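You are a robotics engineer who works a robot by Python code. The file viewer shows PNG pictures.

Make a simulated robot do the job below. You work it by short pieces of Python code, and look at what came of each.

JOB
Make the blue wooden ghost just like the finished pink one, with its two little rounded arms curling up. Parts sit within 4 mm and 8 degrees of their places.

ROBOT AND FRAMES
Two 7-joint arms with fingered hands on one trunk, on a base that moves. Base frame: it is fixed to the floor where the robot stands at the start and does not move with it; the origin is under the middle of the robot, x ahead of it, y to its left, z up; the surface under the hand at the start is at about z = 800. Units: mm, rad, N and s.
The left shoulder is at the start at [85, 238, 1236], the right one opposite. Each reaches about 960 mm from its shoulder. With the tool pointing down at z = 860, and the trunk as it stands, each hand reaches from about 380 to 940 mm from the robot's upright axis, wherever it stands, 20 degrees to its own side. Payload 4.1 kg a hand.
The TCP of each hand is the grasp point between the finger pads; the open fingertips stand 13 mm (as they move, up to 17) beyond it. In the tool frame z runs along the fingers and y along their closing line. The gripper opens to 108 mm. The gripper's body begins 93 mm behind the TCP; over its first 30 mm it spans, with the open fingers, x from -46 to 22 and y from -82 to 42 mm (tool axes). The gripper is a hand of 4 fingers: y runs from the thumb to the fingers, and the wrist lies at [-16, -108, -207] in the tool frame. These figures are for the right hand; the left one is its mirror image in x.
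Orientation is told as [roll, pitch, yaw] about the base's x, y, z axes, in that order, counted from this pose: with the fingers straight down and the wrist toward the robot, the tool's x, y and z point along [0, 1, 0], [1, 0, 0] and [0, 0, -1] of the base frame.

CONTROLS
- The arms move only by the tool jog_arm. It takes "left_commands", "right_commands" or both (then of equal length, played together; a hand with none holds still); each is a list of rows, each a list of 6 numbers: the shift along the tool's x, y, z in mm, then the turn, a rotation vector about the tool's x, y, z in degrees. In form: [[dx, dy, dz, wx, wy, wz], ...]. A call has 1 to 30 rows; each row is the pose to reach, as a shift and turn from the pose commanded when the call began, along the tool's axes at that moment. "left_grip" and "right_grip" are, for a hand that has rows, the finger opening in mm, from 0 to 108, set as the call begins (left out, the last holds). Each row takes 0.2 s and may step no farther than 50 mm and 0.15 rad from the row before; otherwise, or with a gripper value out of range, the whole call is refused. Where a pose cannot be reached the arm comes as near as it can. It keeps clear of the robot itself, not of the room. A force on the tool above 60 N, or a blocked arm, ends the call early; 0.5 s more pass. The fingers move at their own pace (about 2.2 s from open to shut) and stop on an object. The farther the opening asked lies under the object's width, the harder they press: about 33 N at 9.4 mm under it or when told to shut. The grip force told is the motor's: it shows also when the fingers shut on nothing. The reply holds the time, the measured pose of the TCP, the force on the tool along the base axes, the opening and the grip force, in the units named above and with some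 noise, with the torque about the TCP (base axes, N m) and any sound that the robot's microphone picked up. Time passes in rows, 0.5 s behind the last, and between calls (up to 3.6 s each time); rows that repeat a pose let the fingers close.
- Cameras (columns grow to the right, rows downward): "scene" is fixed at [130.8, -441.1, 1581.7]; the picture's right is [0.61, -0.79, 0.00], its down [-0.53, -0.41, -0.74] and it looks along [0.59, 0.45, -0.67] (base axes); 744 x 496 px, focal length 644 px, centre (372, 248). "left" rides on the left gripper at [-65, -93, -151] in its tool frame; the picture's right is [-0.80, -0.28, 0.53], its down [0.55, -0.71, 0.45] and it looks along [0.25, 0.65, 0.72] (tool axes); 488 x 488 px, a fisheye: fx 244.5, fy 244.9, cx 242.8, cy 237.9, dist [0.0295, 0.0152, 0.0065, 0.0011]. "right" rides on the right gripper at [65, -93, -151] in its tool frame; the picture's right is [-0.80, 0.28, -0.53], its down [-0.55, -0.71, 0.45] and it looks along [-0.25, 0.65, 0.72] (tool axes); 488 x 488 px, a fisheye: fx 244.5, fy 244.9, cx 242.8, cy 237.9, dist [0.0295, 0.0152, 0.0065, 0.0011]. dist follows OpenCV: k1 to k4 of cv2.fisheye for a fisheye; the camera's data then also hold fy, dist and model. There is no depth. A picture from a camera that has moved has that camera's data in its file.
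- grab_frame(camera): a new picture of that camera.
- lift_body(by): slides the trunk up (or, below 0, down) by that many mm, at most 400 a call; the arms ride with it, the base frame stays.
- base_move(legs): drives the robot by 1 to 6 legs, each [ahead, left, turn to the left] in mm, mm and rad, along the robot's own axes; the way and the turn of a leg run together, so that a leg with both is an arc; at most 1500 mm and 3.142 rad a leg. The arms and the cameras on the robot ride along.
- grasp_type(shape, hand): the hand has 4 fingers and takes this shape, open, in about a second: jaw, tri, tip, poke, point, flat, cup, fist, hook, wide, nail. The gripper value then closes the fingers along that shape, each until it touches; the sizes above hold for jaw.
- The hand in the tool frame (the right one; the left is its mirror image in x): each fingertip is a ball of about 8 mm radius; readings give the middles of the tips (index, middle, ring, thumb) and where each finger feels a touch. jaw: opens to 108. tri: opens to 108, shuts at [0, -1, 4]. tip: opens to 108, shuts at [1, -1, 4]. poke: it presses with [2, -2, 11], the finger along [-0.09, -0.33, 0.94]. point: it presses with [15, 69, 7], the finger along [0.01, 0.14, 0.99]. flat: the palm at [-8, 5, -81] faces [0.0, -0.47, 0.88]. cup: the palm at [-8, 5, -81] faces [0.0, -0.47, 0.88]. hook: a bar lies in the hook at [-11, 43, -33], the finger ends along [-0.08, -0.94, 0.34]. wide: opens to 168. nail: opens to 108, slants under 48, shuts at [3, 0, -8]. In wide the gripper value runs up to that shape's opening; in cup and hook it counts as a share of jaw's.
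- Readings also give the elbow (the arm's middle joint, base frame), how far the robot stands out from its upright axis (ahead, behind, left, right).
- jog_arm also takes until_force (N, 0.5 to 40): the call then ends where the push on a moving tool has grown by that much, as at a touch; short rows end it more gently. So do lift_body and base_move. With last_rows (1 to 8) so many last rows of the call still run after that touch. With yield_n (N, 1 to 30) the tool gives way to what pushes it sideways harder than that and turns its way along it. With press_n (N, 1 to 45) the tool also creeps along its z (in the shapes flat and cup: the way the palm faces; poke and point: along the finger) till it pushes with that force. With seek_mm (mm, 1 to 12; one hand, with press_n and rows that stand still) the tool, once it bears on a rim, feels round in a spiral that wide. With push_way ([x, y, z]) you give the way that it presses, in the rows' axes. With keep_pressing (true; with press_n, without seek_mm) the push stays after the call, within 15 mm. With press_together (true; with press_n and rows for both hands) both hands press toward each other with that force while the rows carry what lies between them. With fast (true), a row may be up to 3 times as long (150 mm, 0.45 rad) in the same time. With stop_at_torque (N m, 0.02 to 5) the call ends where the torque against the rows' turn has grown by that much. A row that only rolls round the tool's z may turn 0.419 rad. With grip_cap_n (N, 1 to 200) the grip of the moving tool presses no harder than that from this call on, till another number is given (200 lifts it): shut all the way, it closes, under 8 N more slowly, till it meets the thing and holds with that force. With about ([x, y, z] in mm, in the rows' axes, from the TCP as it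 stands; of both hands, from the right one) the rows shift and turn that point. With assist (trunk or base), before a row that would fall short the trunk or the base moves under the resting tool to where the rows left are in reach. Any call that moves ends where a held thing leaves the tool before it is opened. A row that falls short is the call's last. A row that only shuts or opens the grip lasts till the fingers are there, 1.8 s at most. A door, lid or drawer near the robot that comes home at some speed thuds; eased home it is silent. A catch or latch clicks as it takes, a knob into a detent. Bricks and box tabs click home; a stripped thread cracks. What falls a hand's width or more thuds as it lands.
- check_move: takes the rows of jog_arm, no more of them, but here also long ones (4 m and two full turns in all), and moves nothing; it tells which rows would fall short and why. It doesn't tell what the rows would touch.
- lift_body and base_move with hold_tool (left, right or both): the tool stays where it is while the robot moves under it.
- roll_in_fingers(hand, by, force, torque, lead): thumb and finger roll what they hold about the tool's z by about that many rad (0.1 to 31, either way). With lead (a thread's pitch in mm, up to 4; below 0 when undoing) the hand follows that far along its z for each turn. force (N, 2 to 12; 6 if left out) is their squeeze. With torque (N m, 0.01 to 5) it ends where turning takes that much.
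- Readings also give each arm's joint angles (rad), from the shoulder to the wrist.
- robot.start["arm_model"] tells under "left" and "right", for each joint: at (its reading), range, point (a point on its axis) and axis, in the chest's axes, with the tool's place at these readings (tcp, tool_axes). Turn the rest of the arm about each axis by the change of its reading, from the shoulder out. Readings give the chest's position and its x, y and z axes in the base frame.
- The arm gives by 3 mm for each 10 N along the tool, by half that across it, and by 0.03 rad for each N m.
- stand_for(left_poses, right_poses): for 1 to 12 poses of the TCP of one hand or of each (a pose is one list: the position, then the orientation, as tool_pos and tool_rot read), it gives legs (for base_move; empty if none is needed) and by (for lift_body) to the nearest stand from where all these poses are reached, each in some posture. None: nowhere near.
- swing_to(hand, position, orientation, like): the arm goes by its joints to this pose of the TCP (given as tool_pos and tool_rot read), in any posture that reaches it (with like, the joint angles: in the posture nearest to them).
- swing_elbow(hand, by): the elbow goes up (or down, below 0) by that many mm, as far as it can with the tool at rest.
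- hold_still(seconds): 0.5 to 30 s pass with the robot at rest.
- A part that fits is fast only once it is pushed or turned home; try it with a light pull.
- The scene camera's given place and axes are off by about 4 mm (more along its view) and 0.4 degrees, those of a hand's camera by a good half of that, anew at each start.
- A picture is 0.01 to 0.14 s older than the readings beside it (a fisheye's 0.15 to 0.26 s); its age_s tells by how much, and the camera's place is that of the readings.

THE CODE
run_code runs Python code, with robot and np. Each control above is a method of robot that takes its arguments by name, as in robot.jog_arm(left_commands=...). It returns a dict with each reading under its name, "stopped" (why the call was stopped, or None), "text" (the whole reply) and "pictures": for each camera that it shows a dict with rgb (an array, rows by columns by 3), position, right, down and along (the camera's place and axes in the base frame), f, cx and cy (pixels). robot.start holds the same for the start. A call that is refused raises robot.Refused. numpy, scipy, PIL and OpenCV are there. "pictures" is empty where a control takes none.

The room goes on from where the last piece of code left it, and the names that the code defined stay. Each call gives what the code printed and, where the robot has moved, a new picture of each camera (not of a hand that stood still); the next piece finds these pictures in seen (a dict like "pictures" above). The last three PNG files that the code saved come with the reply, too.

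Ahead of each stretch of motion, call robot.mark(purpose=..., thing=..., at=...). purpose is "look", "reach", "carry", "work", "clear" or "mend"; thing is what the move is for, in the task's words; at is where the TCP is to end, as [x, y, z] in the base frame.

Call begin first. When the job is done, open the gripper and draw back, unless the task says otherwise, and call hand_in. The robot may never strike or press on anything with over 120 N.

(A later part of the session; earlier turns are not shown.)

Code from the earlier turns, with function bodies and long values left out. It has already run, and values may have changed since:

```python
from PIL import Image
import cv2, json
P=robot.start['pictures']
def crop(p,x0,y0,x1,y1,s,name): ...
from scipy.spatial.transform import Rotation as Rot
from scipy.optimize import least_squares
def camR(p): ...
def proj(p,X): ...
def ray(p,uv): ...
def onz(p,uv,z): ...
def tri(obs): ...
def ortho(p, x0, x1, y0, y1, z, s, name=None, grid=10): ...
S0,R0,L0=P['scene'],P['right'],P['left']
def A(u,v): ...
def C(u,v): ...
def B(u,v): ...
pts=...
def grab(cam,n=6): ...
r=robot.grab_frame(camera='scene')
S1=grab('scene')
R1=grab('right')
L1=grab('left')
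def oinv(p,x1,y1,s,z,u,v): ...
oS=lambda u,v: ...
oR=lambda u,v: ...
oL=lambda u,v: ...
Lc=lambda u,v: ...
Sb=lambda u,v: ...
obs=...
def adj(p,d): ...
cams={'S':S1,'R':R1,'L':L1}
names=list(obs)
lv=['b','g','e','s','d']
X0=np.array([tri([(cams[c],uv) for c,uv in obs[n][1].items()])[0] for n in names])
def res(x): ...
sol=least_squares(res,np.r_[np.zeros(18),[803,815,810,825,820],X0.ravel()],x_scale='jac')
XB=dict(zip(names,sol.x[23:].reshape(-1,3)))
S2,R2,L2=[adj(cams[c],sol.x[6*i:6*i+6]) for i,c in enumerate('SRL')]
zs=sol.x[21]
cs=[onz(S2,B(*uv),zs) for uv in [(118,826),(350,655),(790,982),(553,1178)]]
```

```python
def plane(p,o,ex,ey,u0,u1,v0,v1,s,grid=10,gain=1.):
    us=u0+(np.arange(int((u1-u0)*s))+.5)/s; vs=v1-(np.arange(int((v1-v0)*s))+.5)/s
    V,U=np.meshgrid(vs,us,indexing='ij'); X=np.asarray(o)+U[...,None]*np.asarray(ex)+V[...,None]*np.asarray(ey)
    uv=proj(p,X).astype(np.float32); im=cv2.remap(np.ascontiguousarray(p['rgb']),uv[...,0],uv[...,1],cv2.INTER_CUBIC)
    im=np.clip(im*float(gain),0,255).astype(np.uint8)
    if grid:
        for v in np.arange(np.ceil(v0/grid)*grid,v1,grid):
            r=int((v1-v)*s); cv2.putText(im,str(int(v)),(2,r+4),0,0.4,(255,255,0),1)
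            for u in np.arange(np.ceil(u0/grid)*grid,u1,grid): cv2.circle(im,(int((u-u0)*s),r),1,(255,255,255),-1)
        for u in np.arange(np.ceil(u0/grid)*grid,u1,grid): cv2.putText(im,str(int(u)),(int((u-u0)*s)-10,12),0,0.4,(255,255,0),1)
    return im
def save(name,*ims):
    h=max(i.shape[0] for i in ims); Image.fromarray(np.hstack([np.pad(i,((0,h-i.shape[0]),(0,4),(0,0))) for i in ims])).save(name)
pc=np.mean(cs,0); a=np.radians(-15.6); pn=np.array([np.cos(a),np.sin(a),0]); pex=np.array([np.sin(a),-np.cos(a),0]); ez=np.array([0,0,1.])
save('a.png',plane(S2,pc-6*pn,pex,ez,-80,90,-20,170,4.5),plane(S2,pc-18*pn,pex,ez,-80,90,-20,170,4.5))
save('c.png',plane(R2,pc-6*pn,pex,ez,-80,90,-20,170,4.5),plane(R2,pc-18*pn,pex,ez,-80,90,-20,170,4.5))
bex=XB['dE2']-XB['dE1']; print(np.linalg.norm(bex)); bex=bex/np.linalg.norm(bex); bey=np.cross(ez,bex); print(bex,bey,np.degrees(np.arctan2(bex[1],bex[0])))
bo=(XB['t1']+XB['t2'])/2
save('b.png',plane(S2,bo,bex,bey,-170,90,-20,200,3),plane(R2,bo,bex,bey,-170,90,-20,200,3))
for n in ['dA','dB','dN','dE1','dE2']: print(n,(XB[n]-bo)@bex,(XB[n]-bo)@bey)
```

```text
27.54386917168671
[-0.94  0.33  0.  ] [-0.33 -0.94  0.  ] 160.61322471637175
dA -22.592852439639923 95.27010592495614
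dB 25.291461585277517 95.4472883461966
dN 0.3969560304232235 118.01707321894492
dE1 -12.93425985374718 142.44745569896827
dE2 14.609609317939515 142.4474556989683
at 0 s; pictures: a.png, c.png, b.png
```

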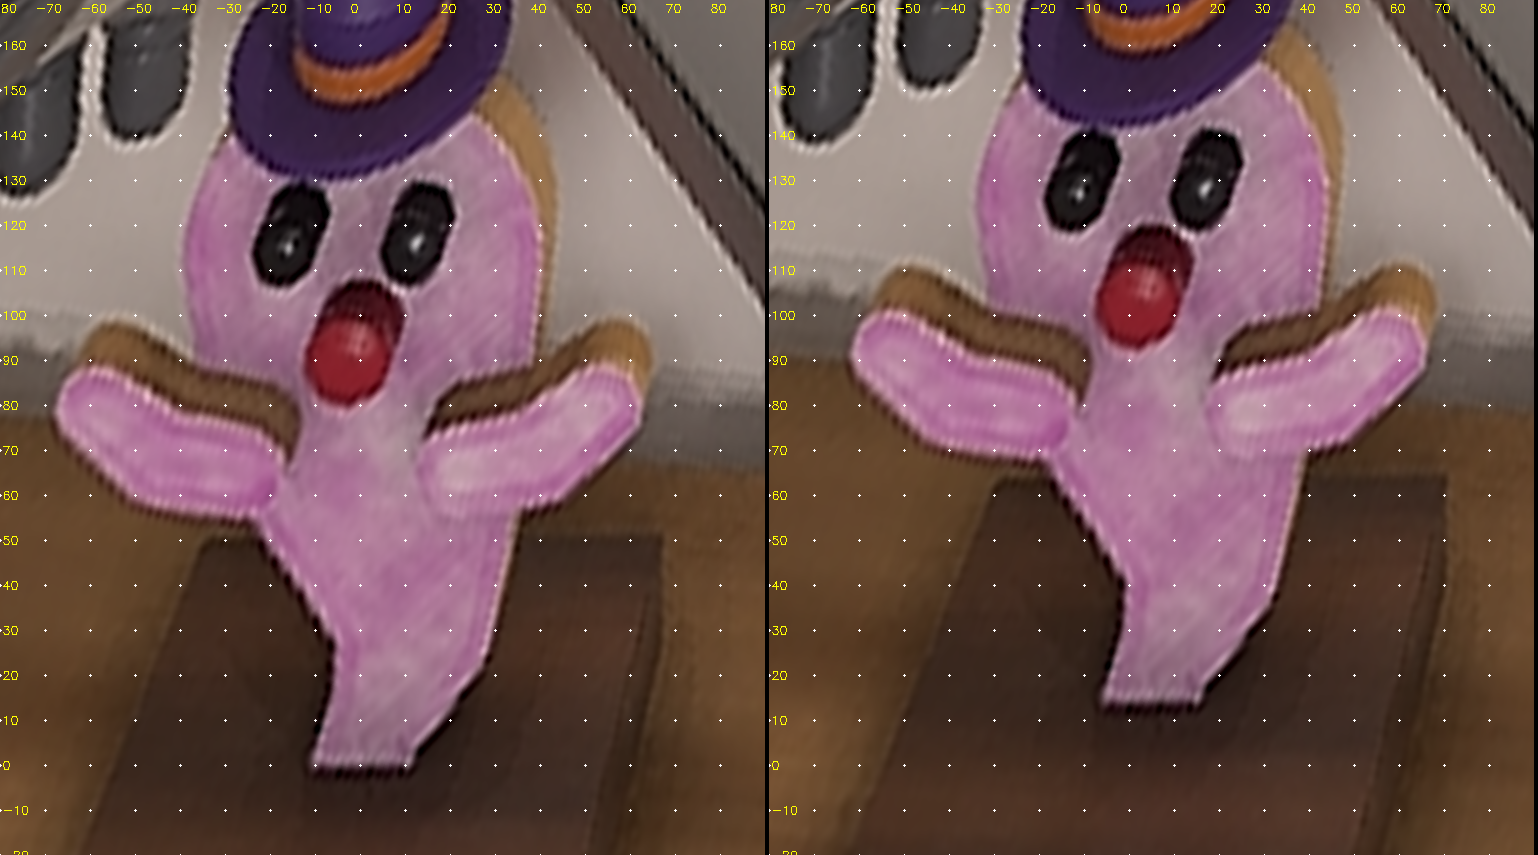

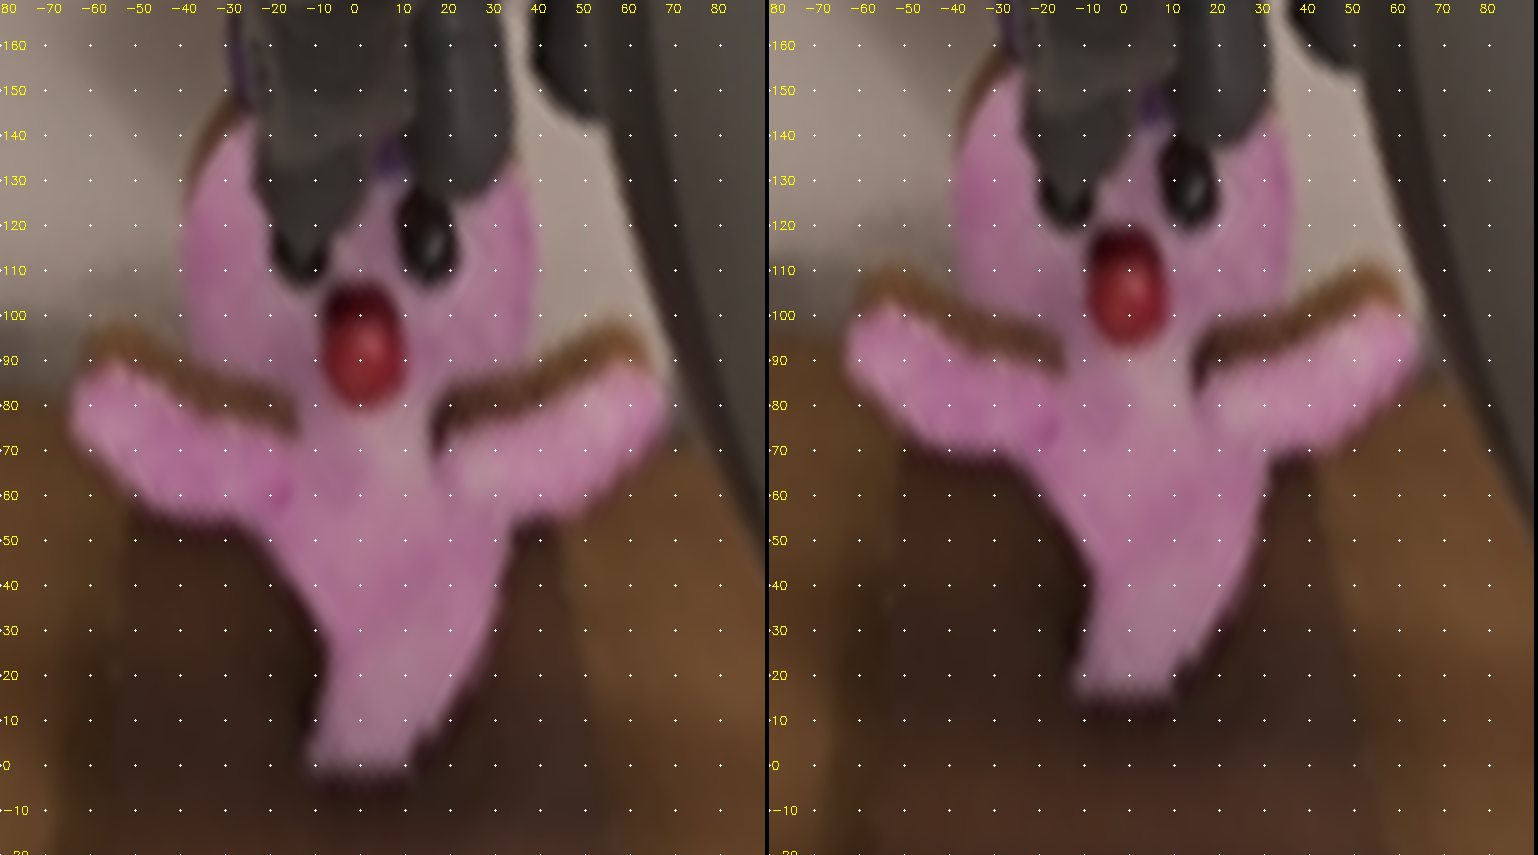

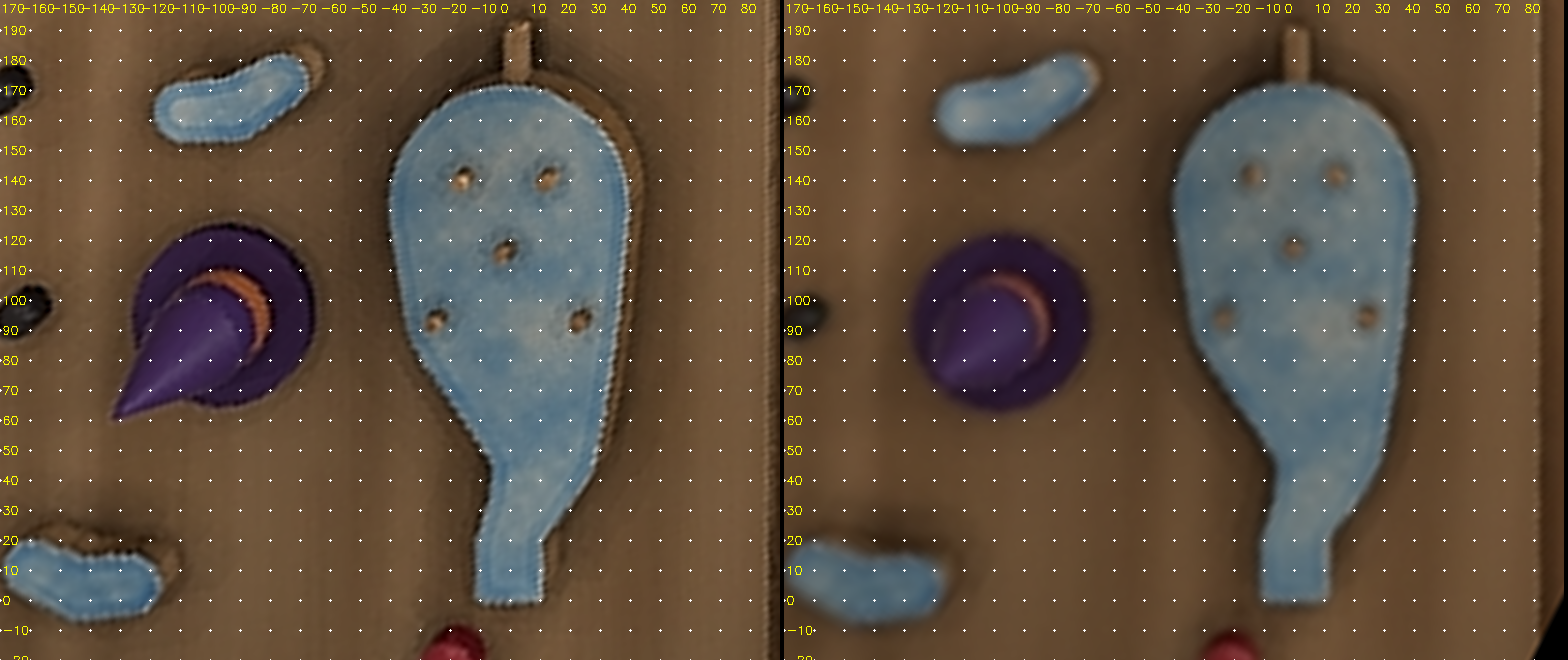

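```python
def zoom(p,x0,y0,x1,y1,s,gain=1.):
    im=np.array(Image.fromarray(p['rgb'][y0:y1,x0:x1]).resize(((x1-x0)*s,(y1-y0)*s),Image.BICUBIC)); return np.clip(im*float(gain),0,255).astype(np.uint8)
save('a.png',zoom(S1,140,40,270,175,6,1.4),zoom(R1,190,160,340,390,4,1.6))
save('b.png',zoom(S1,370,318,402,346,16,1.8),zoom(S1,490,326,522,354,16,2.2),zoom(S1,527,357,559,385,16,2.2))
save('c.png',zoom(S1,445,325,500,385,14,1.6),zoom(S1,620,255,690,345,9,1.4))
Rref=np.array([[0,1,0],[1,0,0],[0,0,-1.]]).T
def RM(rpy): return Rot.from_euler('xyz',rpy).as_matrix()@Rref
def RY(deg): return RM([0,0,np.radians(deg)])
def rpy(M): return Rot.from_matrix(M@Rref.T).as_euler('xyz')
st=robot.start
def pose(h): return np.array(st[h+'_tool_pos'],float),RM(st[h+'_tool_rot'])
def row(p0,M0,p,M): return list(M0.T@(np.asarray(p)-p0))+list(np.degrees(Rot.from_matrix(M0.T@M).as_rotvec()))
p0,M0=pose('right')
seq=[([754,-280,880],-20),([754,-280,818],-20),([700,-240,880],0),([610,-205,832],10),([773,-208,818],50),([585,-196,832],70),([690,-253,818],70),([765,-112,818],60),([675,-49,818],-20),([710,-185,830],20)]
print(robot.check_move(right_commands=[row(p0,M0,p,RY(y)) for p,y in seq])['text'])
```

```text
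every row is in reach
right fingertips at the last pose, as now bent (base frame): [[762.0, -155.0, 827.0], [770.0, -173.0, 827.0], [776.0, -190.0, 831.0], [653.0, -212.0, 829.0]]
at 0 s; pictures: scene, a.png, b.png, c.png
```

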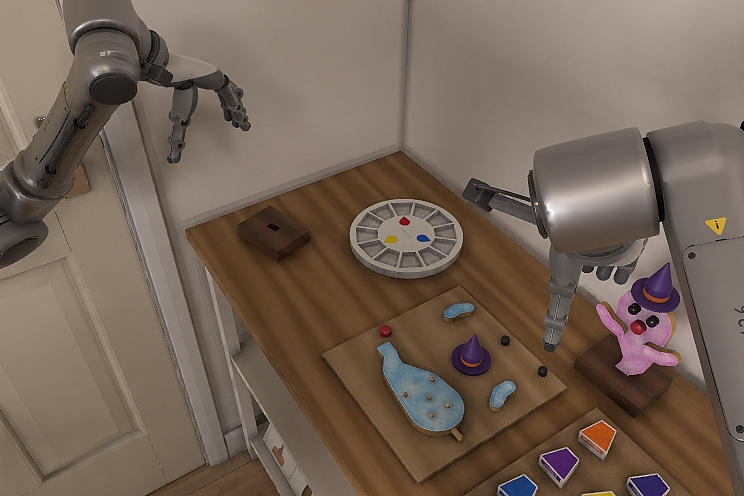

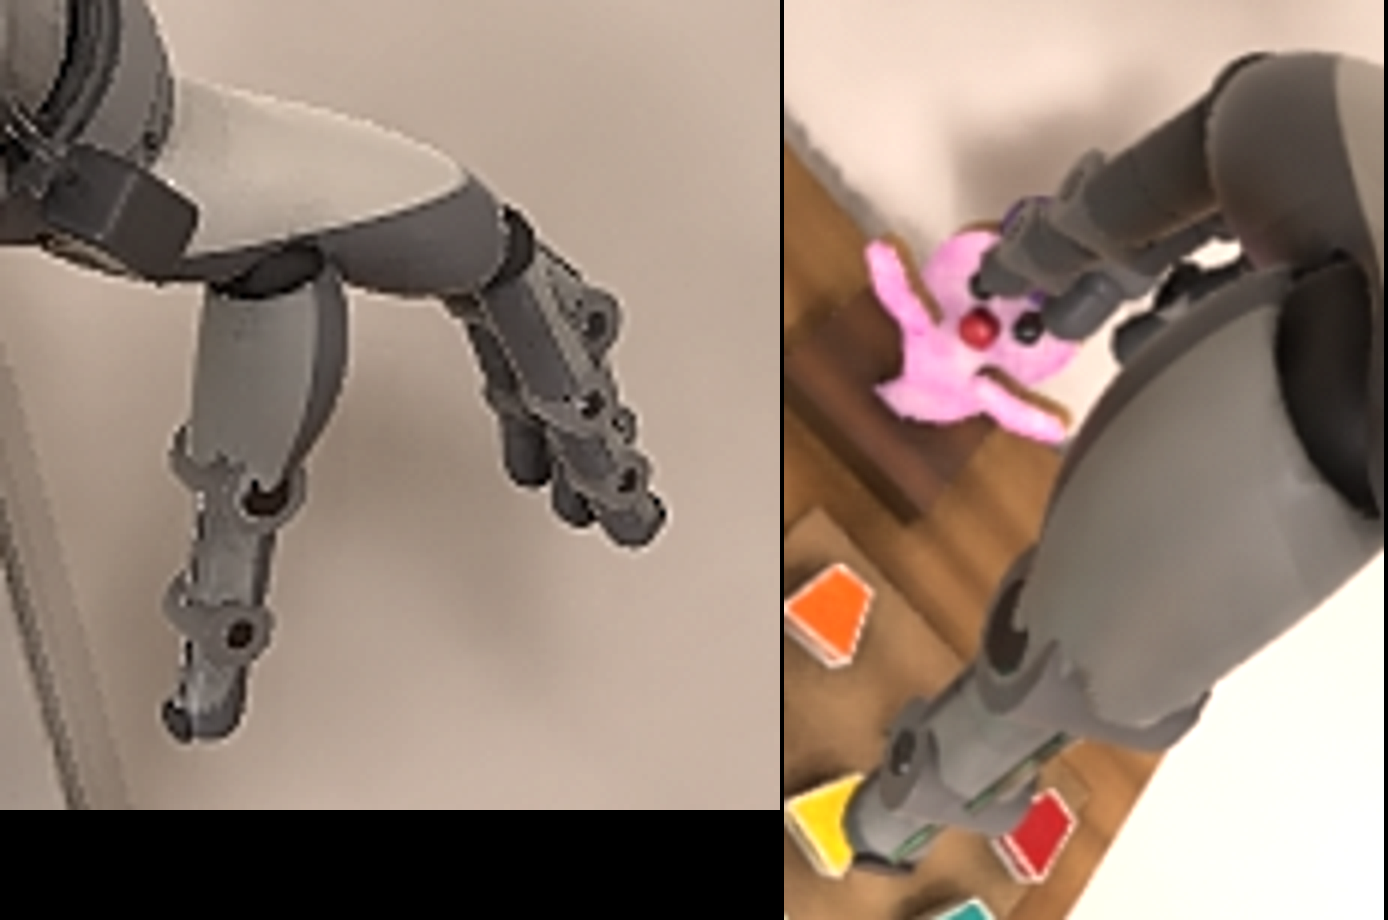

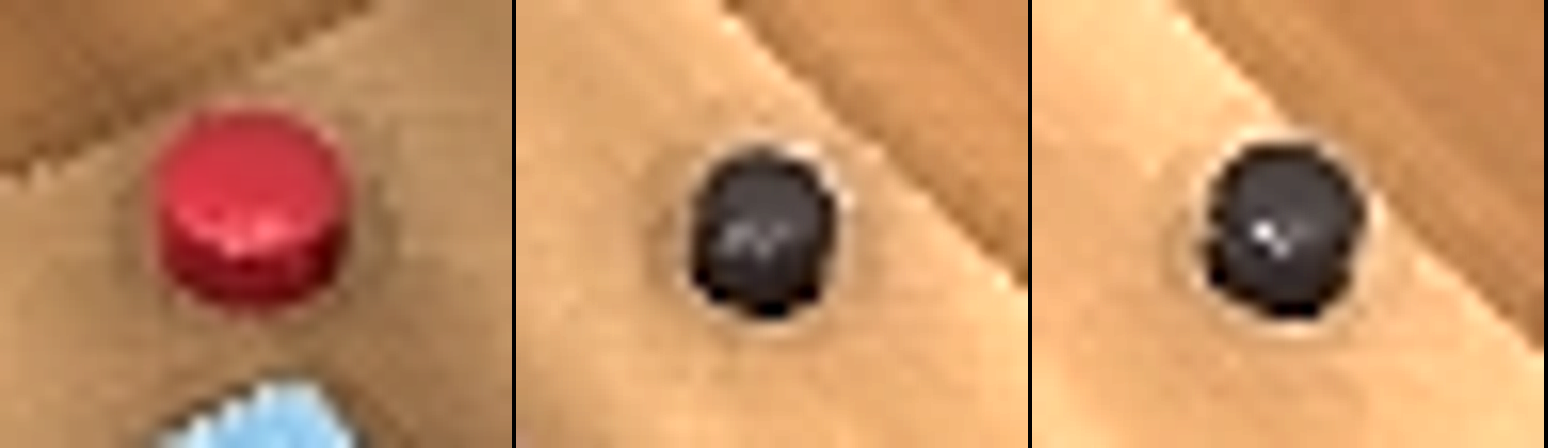

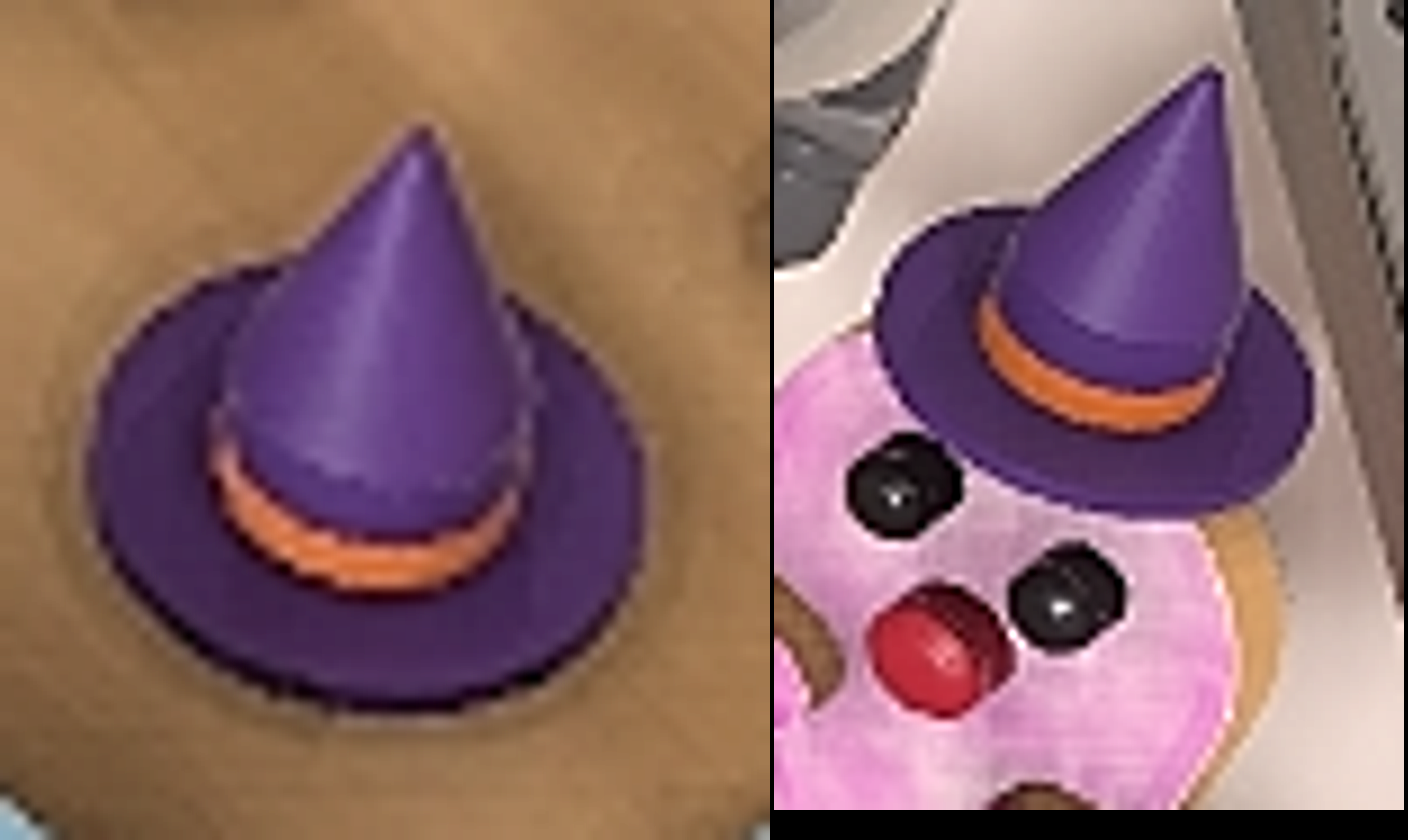

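```python
from scipy.spatial.transform import Slerp
from scipy.ndimage import gaussian_filter1d
LOG=[]
def upd(r,show=('right',)):
    global st
    st=dict(st); st.update({k:v for k,v in r.items() if k not in('pictures',)}); LOG.append(r)
    for h in show:
        print('t',r.get('t'),h,'pos',r[h+'_tool_pos'],'rpy',np.degrees(r[h+'_tool_rot']),'F',r[h+'_wrist_force'],'M',r[h+'_moment'],'w',r[h+'_gripper_width'],'g',r[h+'_grasp_force'],'| stopped:',r['stopped'])
    return r
def path(p0,M0,wps,v=38.,w=0.12,rnd=12.,nmin=2,ease=True):
    # waypoints -> eased rows of (p,M), corners rounded
    Ps=[np.asarray(p0,float)]+[np.asarray(p,float) for p,M in wps]; Ms=[M0]+[M for p,M in wps]
    d=[max(np.linalg.norm(Ps[i+1]-Ps[i]),Rot.from_matrix(Ms[i].T@Ms[i+1]).magnitude()*v/w,1e-3) for i in range(len(wps))]
    s=np.r_[0,np.cumsum(d)]; N=400; t=np.linspace(0,s[-1],N)
    Q=np.stack([np.interp(t,s,np.array(Ps)[:,k]) for k in range(3)],1)
    if len(wps)>1 and rnd:
        sg=rnd/s[-1]*N; k=min(N-1,int(4*sg)+1); E=np.vstack([2*Q[0]-Q[k:0:-1],Q,2*Q[-1]-Q[-2:-k-2:-1]]); Q=gaussian_filter1d(E,sg,axis=0)[k:k+N]
    sl=Slerp(s,Rot.from_matrix(Ms))
    n=max(nmin,int(np.ceil(s[-1]/v))+(2 if ease else 0)); 
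    wv=np.ones(n)
    if ease and n>=5: wv[[0,-1]]=.3; wv[[1,-2]]=.7
    elif ease and n>=3: wv[[0,-1]]=.5
    f=np.cumsum(wv)/wv.sum()*s[-1]; f=np.minimum(f,s[-1])
    return [(np.array([np.interp(x,t,Q[:,k]) for k in range(3)]),sl(x).as_matrix()) for x in f]
def go(h,wps,grip=None,v=38.,w=0.12,rnd=12.,nmin=2,hold=0,ease=True,check=False,**kw):
    p0,M0=pose(h); pts=path(p0,M0,wps,v,w,rnd,nmin,ease); rows=[row(p0,M0,p,M) for p,M in pts]; rows+=[rows[-1]]*hold
    if check: print(len(rows),robot.check_move(**{h+'_commands':rows})['text']); return
    a={h+'_commands':rows}; a.update(kw)
    if grip is not None: a[h+'_grip']=grip
    return upd(robot.jog_arm(**a),(h,))
robot.mark(purpose='reach',thing='first black eye',at=[754,-280,818])
r=upd(robot.grasp_type(shape='tip',hand='right')); print(r['right_fingertips'])
r=go('right',[([735,-285,950],RY(-20)),([752,-280,875],RY(-20))],grip=28); print(r['text'])
```

```text
t 0.9 right pos [616.2, -327.9, 1107.3] rpy [0.11 0.06 0.  ] F [-0.1, -0.8, 0.7] M [0.02, 0.0, 0.02] w 103.5 g 0.0 | stopped: None
[[1.2, 60.1, 3.8], [-9.5, -4.2, -45.9], [-28.5, -7.7, -56.8], [-6.4, -61.5, 1.7]]
t 4.2 right pos [752.3, -279.3, 877.5] rpy [ -0.06  -0.23 -19.82] F [-0.2, -0.3, -0.2] M [0.0, 0.02, -0.02] w 27.2 g 0.1 | stopped: None
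t: 4.2
left_tool_pos: [631.1, 238.1, 1074.6]
left_tool_rot: [0.001, 0.001, 0.001]
left_wrist_force: [0.8, -0.5, -0.4]
left_moment: [0.0, -0.02, 0.02]
left_gripper_width: 107.5
left_grasp_force: 0.0
left_shape: jaw
left_fingertips: [[-8.9, 60.0, 3.9], [9.8, 61.2, 3.8], [27.7, 62.3, -0.2], [7.0, -60.5, 1.9]]
left_joint angles: [0.737, 0.534, -0.25, 2.136, 0.529, -2.021, 0.696]
left_elbow: [359.0, 389.9, 1013.8]
right_tool_pos: [752.3, -279.3, 877.5]
right_tool_rot: [-0.001, -0.004, -0.346]
right_wrist_force: [-0.2, -0.3, -0.2]
right_moment: [0.0, 0.02, -0.02]
right_gripper_width: 27.2
right_grasp_force: 0.1
right_shape: tip
right_fingertips: [[0.4, 20.1, 4.5], [-9.1, -4.1, -51.3], [-27.0, -7.7, -60.2], [-0.6, -22.5, 2.4]]
right_joint angles: [0.881, 0.801, -0.712, 1.361, -2.529, 1.276, -2.199]
right_elbow: [371.1, -456.9, 1095.6]
right joints allow a turn about the tool's z of: [1.571, -0.524]
trunk travel left (down, up): [-737.0, 203.0]
robot x, y, heading: [3.2, 1.2, 0.001]
stands out: [802.0, 289.0, 468.0, 539.0]
chest position: [5.4, 0.1, 1230.0]
chest axes: [[1.0, 0.0, -0.0045], [0.0, 1.0, 0.0003], [0.0045, -0.0003, 1.0]]
at 4 s; pictures: scene, right
```

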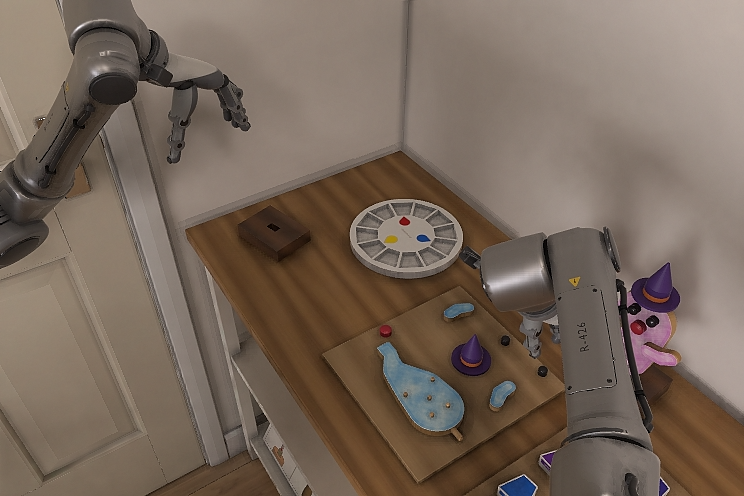

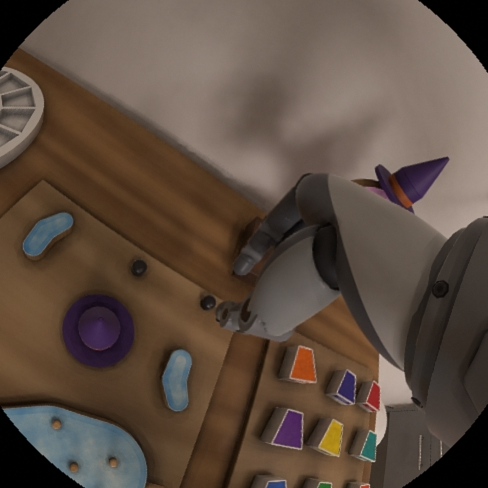

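```python
Ra=grab('right'); Ra['tcp']=pose('right')
print(Ra['position'])
save('a.png',zoom(Ra,120,230,280,350,9,1.6))
save('b.png',ortho(Ra,640,820,-310,-90,816,6,None,10))
save('c.png',zoom(Ra,0,390,170,488,8,1.4))
```

```text
[ 683.5 -186.7 1027.8]
at 4 s; pictures: a.png, b.png, c.png
```

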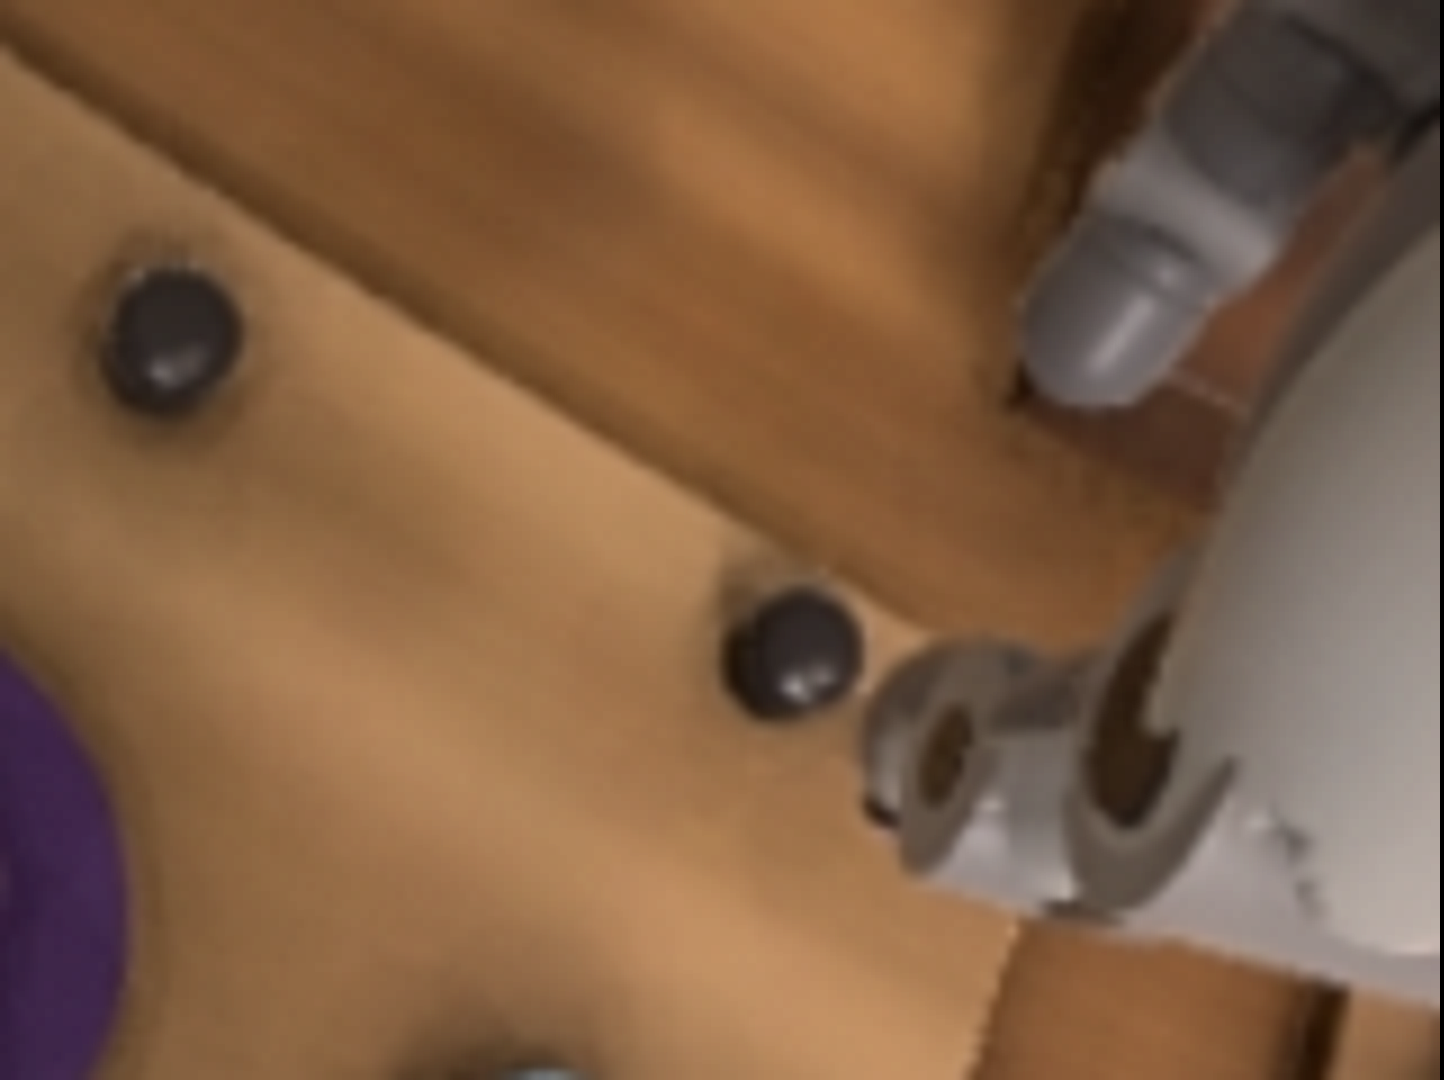

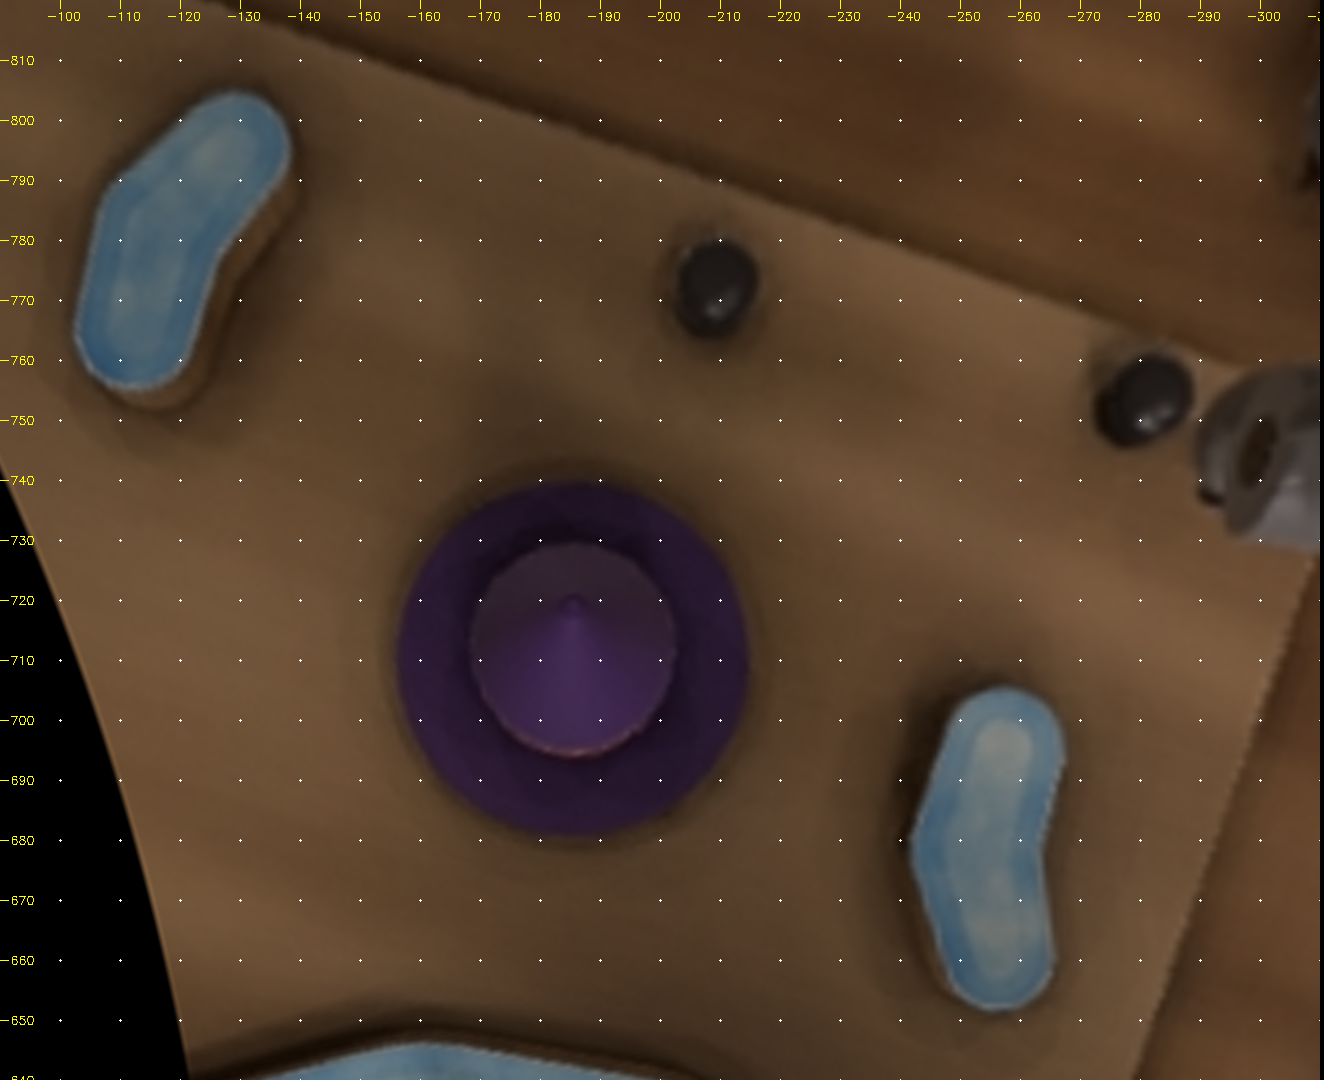

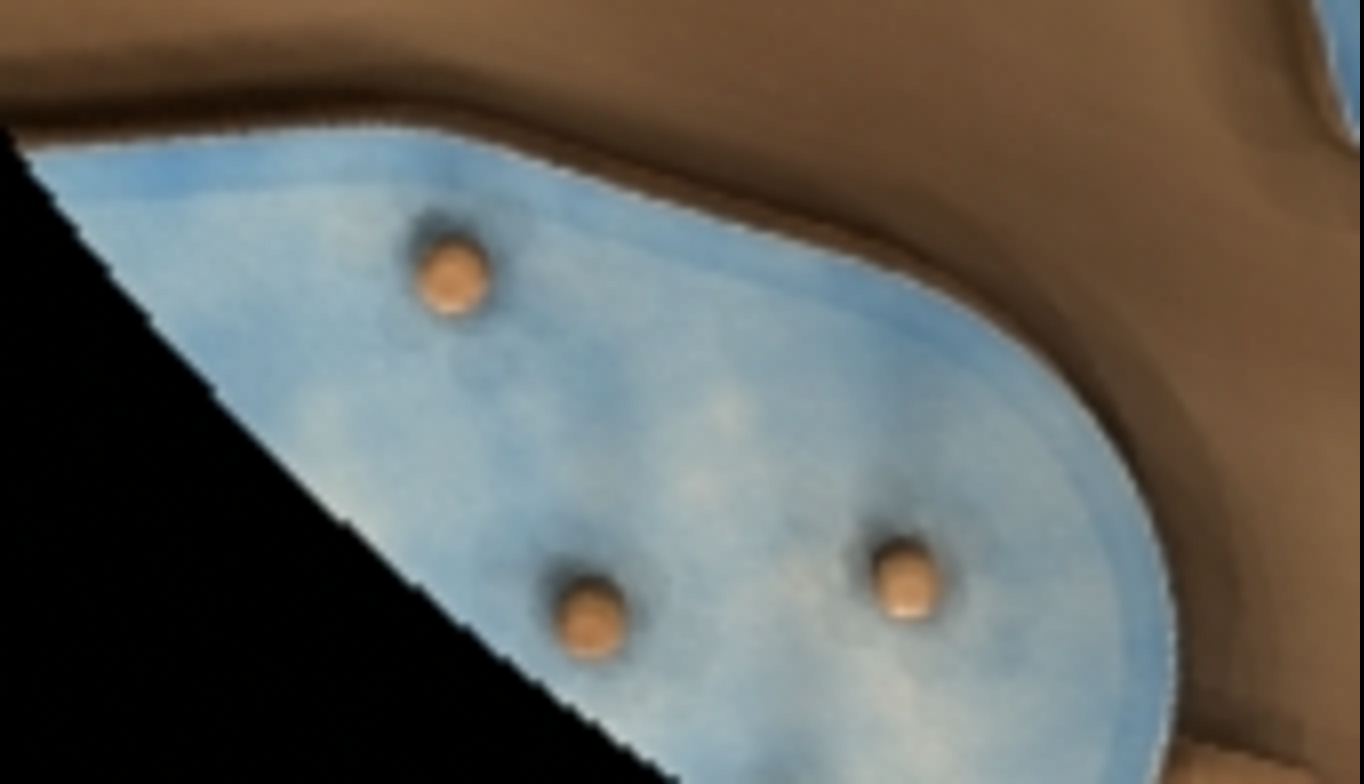

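```python
def draw_tips(p,im,x0,y0,s,h='right',tips=None,tcp=None):
    p0,M0=tcp or pose(h)
    for t in (tips or st[h+'_fingertips']):
        X=p0+M0@np.array(t); uv=proj(p,X); rad=8/np.linalg.norm(X-p['position'])*p['f']
        cv2.circle(im,tuple(((uv-[x0,y0]+.5)*s).astype(int).tolist()),int(rad*s),(0,255,0),1)
    return im
oA=lambda u,v: oinv(Ra,820,-90,6,816,u,v); zc=lambda u,v: np.array([u/8-.5,390+v/8-.5])
obs['e1'][1]['Ra']=oA(717,289); obs['e2'][1]['Ra']=oA(1145,400)
obs['dA'][1]['Ra']=zc(453,281); obs['dN'][1]['Ra']=zc(590,624); obs['dE1'][1]['Ra']=zc(906,586)
obs['hattip']=(None,{'S':A(776,323),'R':C(575,339),'Ra':oA(575,605)})
def pk(p,x,y,z): return proj(p,[x,y,z])
obs['brim']=('h',{'S':oS(623,464),'R':oR(609,448),'Ra':oA(573,658)})
obs['cFL'][1]['Ra']=np.array([43.5,179.5])
save('a.png',zoom(Ra,25,165,65,200,12,1.8),draw_tips(Ra,zoom(Ra,200,240,270,340,9,1.6),200,240,9))
cams={'S':S1,'R':R1,'L':L1,'Ra':Ra}; mount={'S':'S','R':'R','L':'L','Ra':'R'}
def adjm(p,d):  # mount error d in the camera's own axes
    M=camR(p); return adj(p,np.r_[M.T@d[:3],M.T@d[3:]])
def BA(zfix={},verbose=True):
    global XB,MO,CC,ZL
    names=list(obs); lv=sorted({o[0] for o in obs.values() if o[0]}); cn=list(cams)
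    X0=np.array([tri([(cams[c],uv) for c,uv in obs[n][1].items()])[0] for n in names])
    z0=[np.mean([X0[i,2] for i,n in enumerate(names) if obs[n][0]==l]) for l in lv]; k=18+6*len(cn)
    def unpack(x):
        mo=dict(zip('SRL',x[:18].reshape(3,6))); pf=dict(zip(cn,x[18:k].reshape(-1,6)))
        return mo,pf,{c:adjm(cams[c],mo[mount[c]]+pf[c]) for c in cn},dict(zip(lv,x[k:k+len(lv)])),x[k+len(lv):].reshape(-1,3)
    def res(x):
        mo,pf,cs,z,X=unpack(x); r=[]
        for c in 'SRL':
            q=1 if c=='S' else .55; r+=list(mo[c][:3]/(3*q))+list(mo[c][3:]/(0.005*q))
        for c in cn: r+=list(pf[c][:3]/.3)+list(pf[c][3:]/0.001)
        for n,Xi in zip(names,X):
            for c,uv in obs[n][1].items(): r+=list((proj(cs[c],Xi)-uv)/.4)
            if obs[n][0]: r.append((Xi[2]-z[obs[n][0]])/.2)
        for l,(zz,sg) in zfix.items(): r.append((z[l]-zz)/sg)
        return np.array(r)
    sol=least_squares(res,np.r_[np.zeros(k),z0,X0.ravel()],x_scale='jac')
    MO,pf,CC,ZL,X=unpack(sol.x); XB=dict(zip(names,X))
    print('cost',sol.cost,{c:MO[c]*[1,1,1,57.3,57.3,57.3] for c in MO},{l:round(z,1) for l,z in ZL.items()})
    if verbose:
        for n in names: print(n,XB[n],{c:np.round(proj(CC[c],XB[n])-uv,1).tolist() for c,uv in obs[n][1].items()})
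BA()
```

```text
cost 28.724376713004435 {'S': array([-1.37, -1.44,  0.52,  0.12,  0.14,  0.08]), 'R': array([-0.13,  1.45, -0.65, -0.09,  0.16, -0.03]), 'L': array([ 0.61,  0.13, -0.61, -0.04,  0.1 ,  0.02])} {'b': np.float64(807.3), 'd': np.float64(826.3), 'e': np.float64(813.5), 'g': np.float64(819.7), 'h': np.float64(812.4), 's': np.float64(828.0)}
cFL [835.55 -88.69 807.35] {'S': [0.3, -0.1], 'R': [0.1, -0.1], 'L': [0.0, 0.3], 'Ra': [-0.2, 0.1]}
cFR [ 751.73 -322.72  807.35] {'S': [-0.0, 0.2], 'R': [0.0, -0.3]}
cNR [ 498.85 -233.71  807.33] {'S': [0.2, -0.1], 'R': [-0.2, 0.2]}
cNL [581.37   0.39 807.34] {'S': [0.1, -0.1], 'L': [0.0, 0.1]}
t1 [634.23 -64.29 819.71] {'S': [-0.4, 0.3], 'R': [-0.2, 0.1], 'L': [-0.2, -0.7]}
t2 [654.76 -71.59 819.73] {'S': [-0.1, 0.0], 'R': [0.0, 0.2], 'L': [-0.1, -0.1]}
nose [674.32 -51.3  816.3 ] {'S': [0.0, 0.3], 'R': [-0.1, -0.2], 'L': [-0.0, -0.1]}
e1 [ 771.17 -210.1   813.51] {'S': [0.1, -0.0], 'R': [-0.0, -0.0], 'L': [0.4, 0.2], 'Ra': [-0.0, -0.2]}
e2 [ 752.35 -282.31  813.52] {'S': [-0.1, 0.1], 'R': [0.0, 0.1], 'Ra': [0.0, -0.1]}
s1 [783.1  302.71 828.04] {'S': [-0.3, 0.2], 'L': [-0.0, -0.4]}
s2 [773.79 194.74 828.02] {'S': [-0.4, -0.1], 'L': [0.2, -0.3]}
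s3 [696.57 198.29 828.1 ] {'S': [1.3, -0.1], 'L': [-0.2, 1.3]}
slot [739.42 251.93 828.03] {'S': [-0.2, -0.1], 'L': [0.1, -0.1]}
dA [ 633.73 -165.19  826.3 ] {'S': [-0.1, 0.1], 'R': [-0.1, 0.3], 'Ra': [0.0, -0.2]}
dB [ 588.97 -149.33  826.25] {'S': [0.1, -0.1], 'R': [-0.1, 0.1]}
dN [ 604.82 -178.99  826.28] {'S': [-0.1, 0.1], 'R': [0.1, 0.0], 'Ra': [-0.1, -0.0]}
dE1 [ 609.64 -206.1   826.2 ] {'S': [-0.2, -0.4], 'R': [0.2, 0.0], 'Ra': [0.1, 0.1]}
dE2 [ 583.4  -197.13  826.27] {'S': [-0.0, 0.1], 'R': [0.1, -0.1]}
pn [ 805.7  -374.19  923.96] {'S': [0.2, -0.2], 'R': [-0.3, 0.2]}
pe [ 801.59 -388.01  949.9 ] {'S': [0.1, -0.2], 'R': [-0.2, 0.2]}
hattip [ 708.57 -186.11  867.7 ] {'S': [-0.2, 0.2], 'R': [1.1, -0.4], 'Ra': [-0.3, 0.2]}
brim [ 709.07 -185.89  812.38] {'S': [-0.2, -0.0], 'R': [0.0, 0.0], 'Ra': [0.1, -0.0]}
at 4 s; pictures: a.png
```

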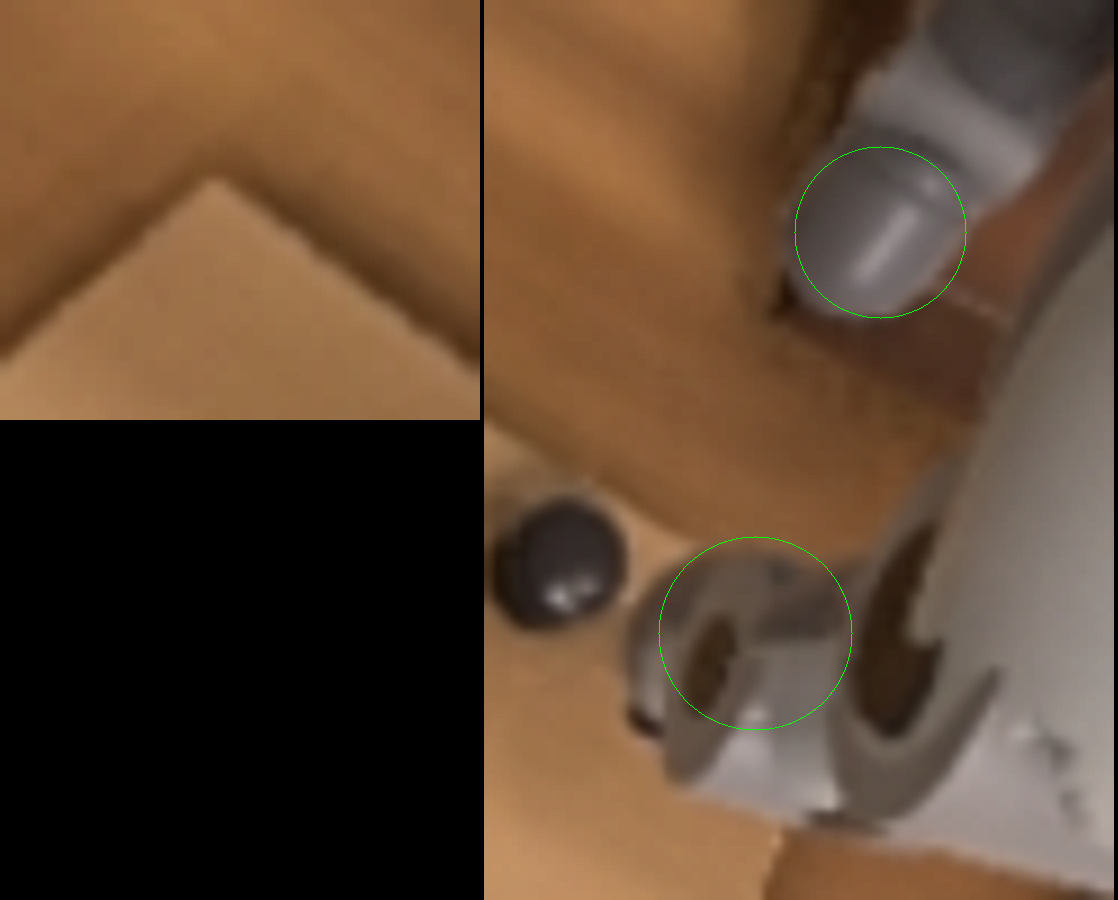

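```python
def cor(p,m='R'): return adjm(p,MO[m])
PIN=np.array([0.3,-1.0,0])
def tcp_for(xy,z,M,off=PIN): 
    q=np.array([xy[0],xy[1],0.])-M@np.asarray(off); q[2]=z; return q
M=RY(-20)
r=go('right',[(tcp_for(XB['e2'],826,M),M)],grip=23,v=22)
print(r['right_fingertips'])
Rb=grab('right',3)
save('a.png',draw_tips(cor(Rb),zoom(Rb,200,240,280,340,9,1.6),200,240,9),ortho(cor(Rb),720,790,-320,-250,813.5,9))
```

```text
t 5.6 right pos [752.1, -283.5, 826.2] rpy [ -0.06   0.   -20.05] F [-0.2, 0.6, 1.4] M [-0.01, 0.03, -0.02] w 24.5 g 0.1 | stopped: None
[[-0.1, 19.7, 4.5], [-8.8, -3.6, -50.0], [-27.0, -7.7, -60.2], [-1.1, -19.9, 3.0]]
at 6 s; pictures: scene, right, a.png
```

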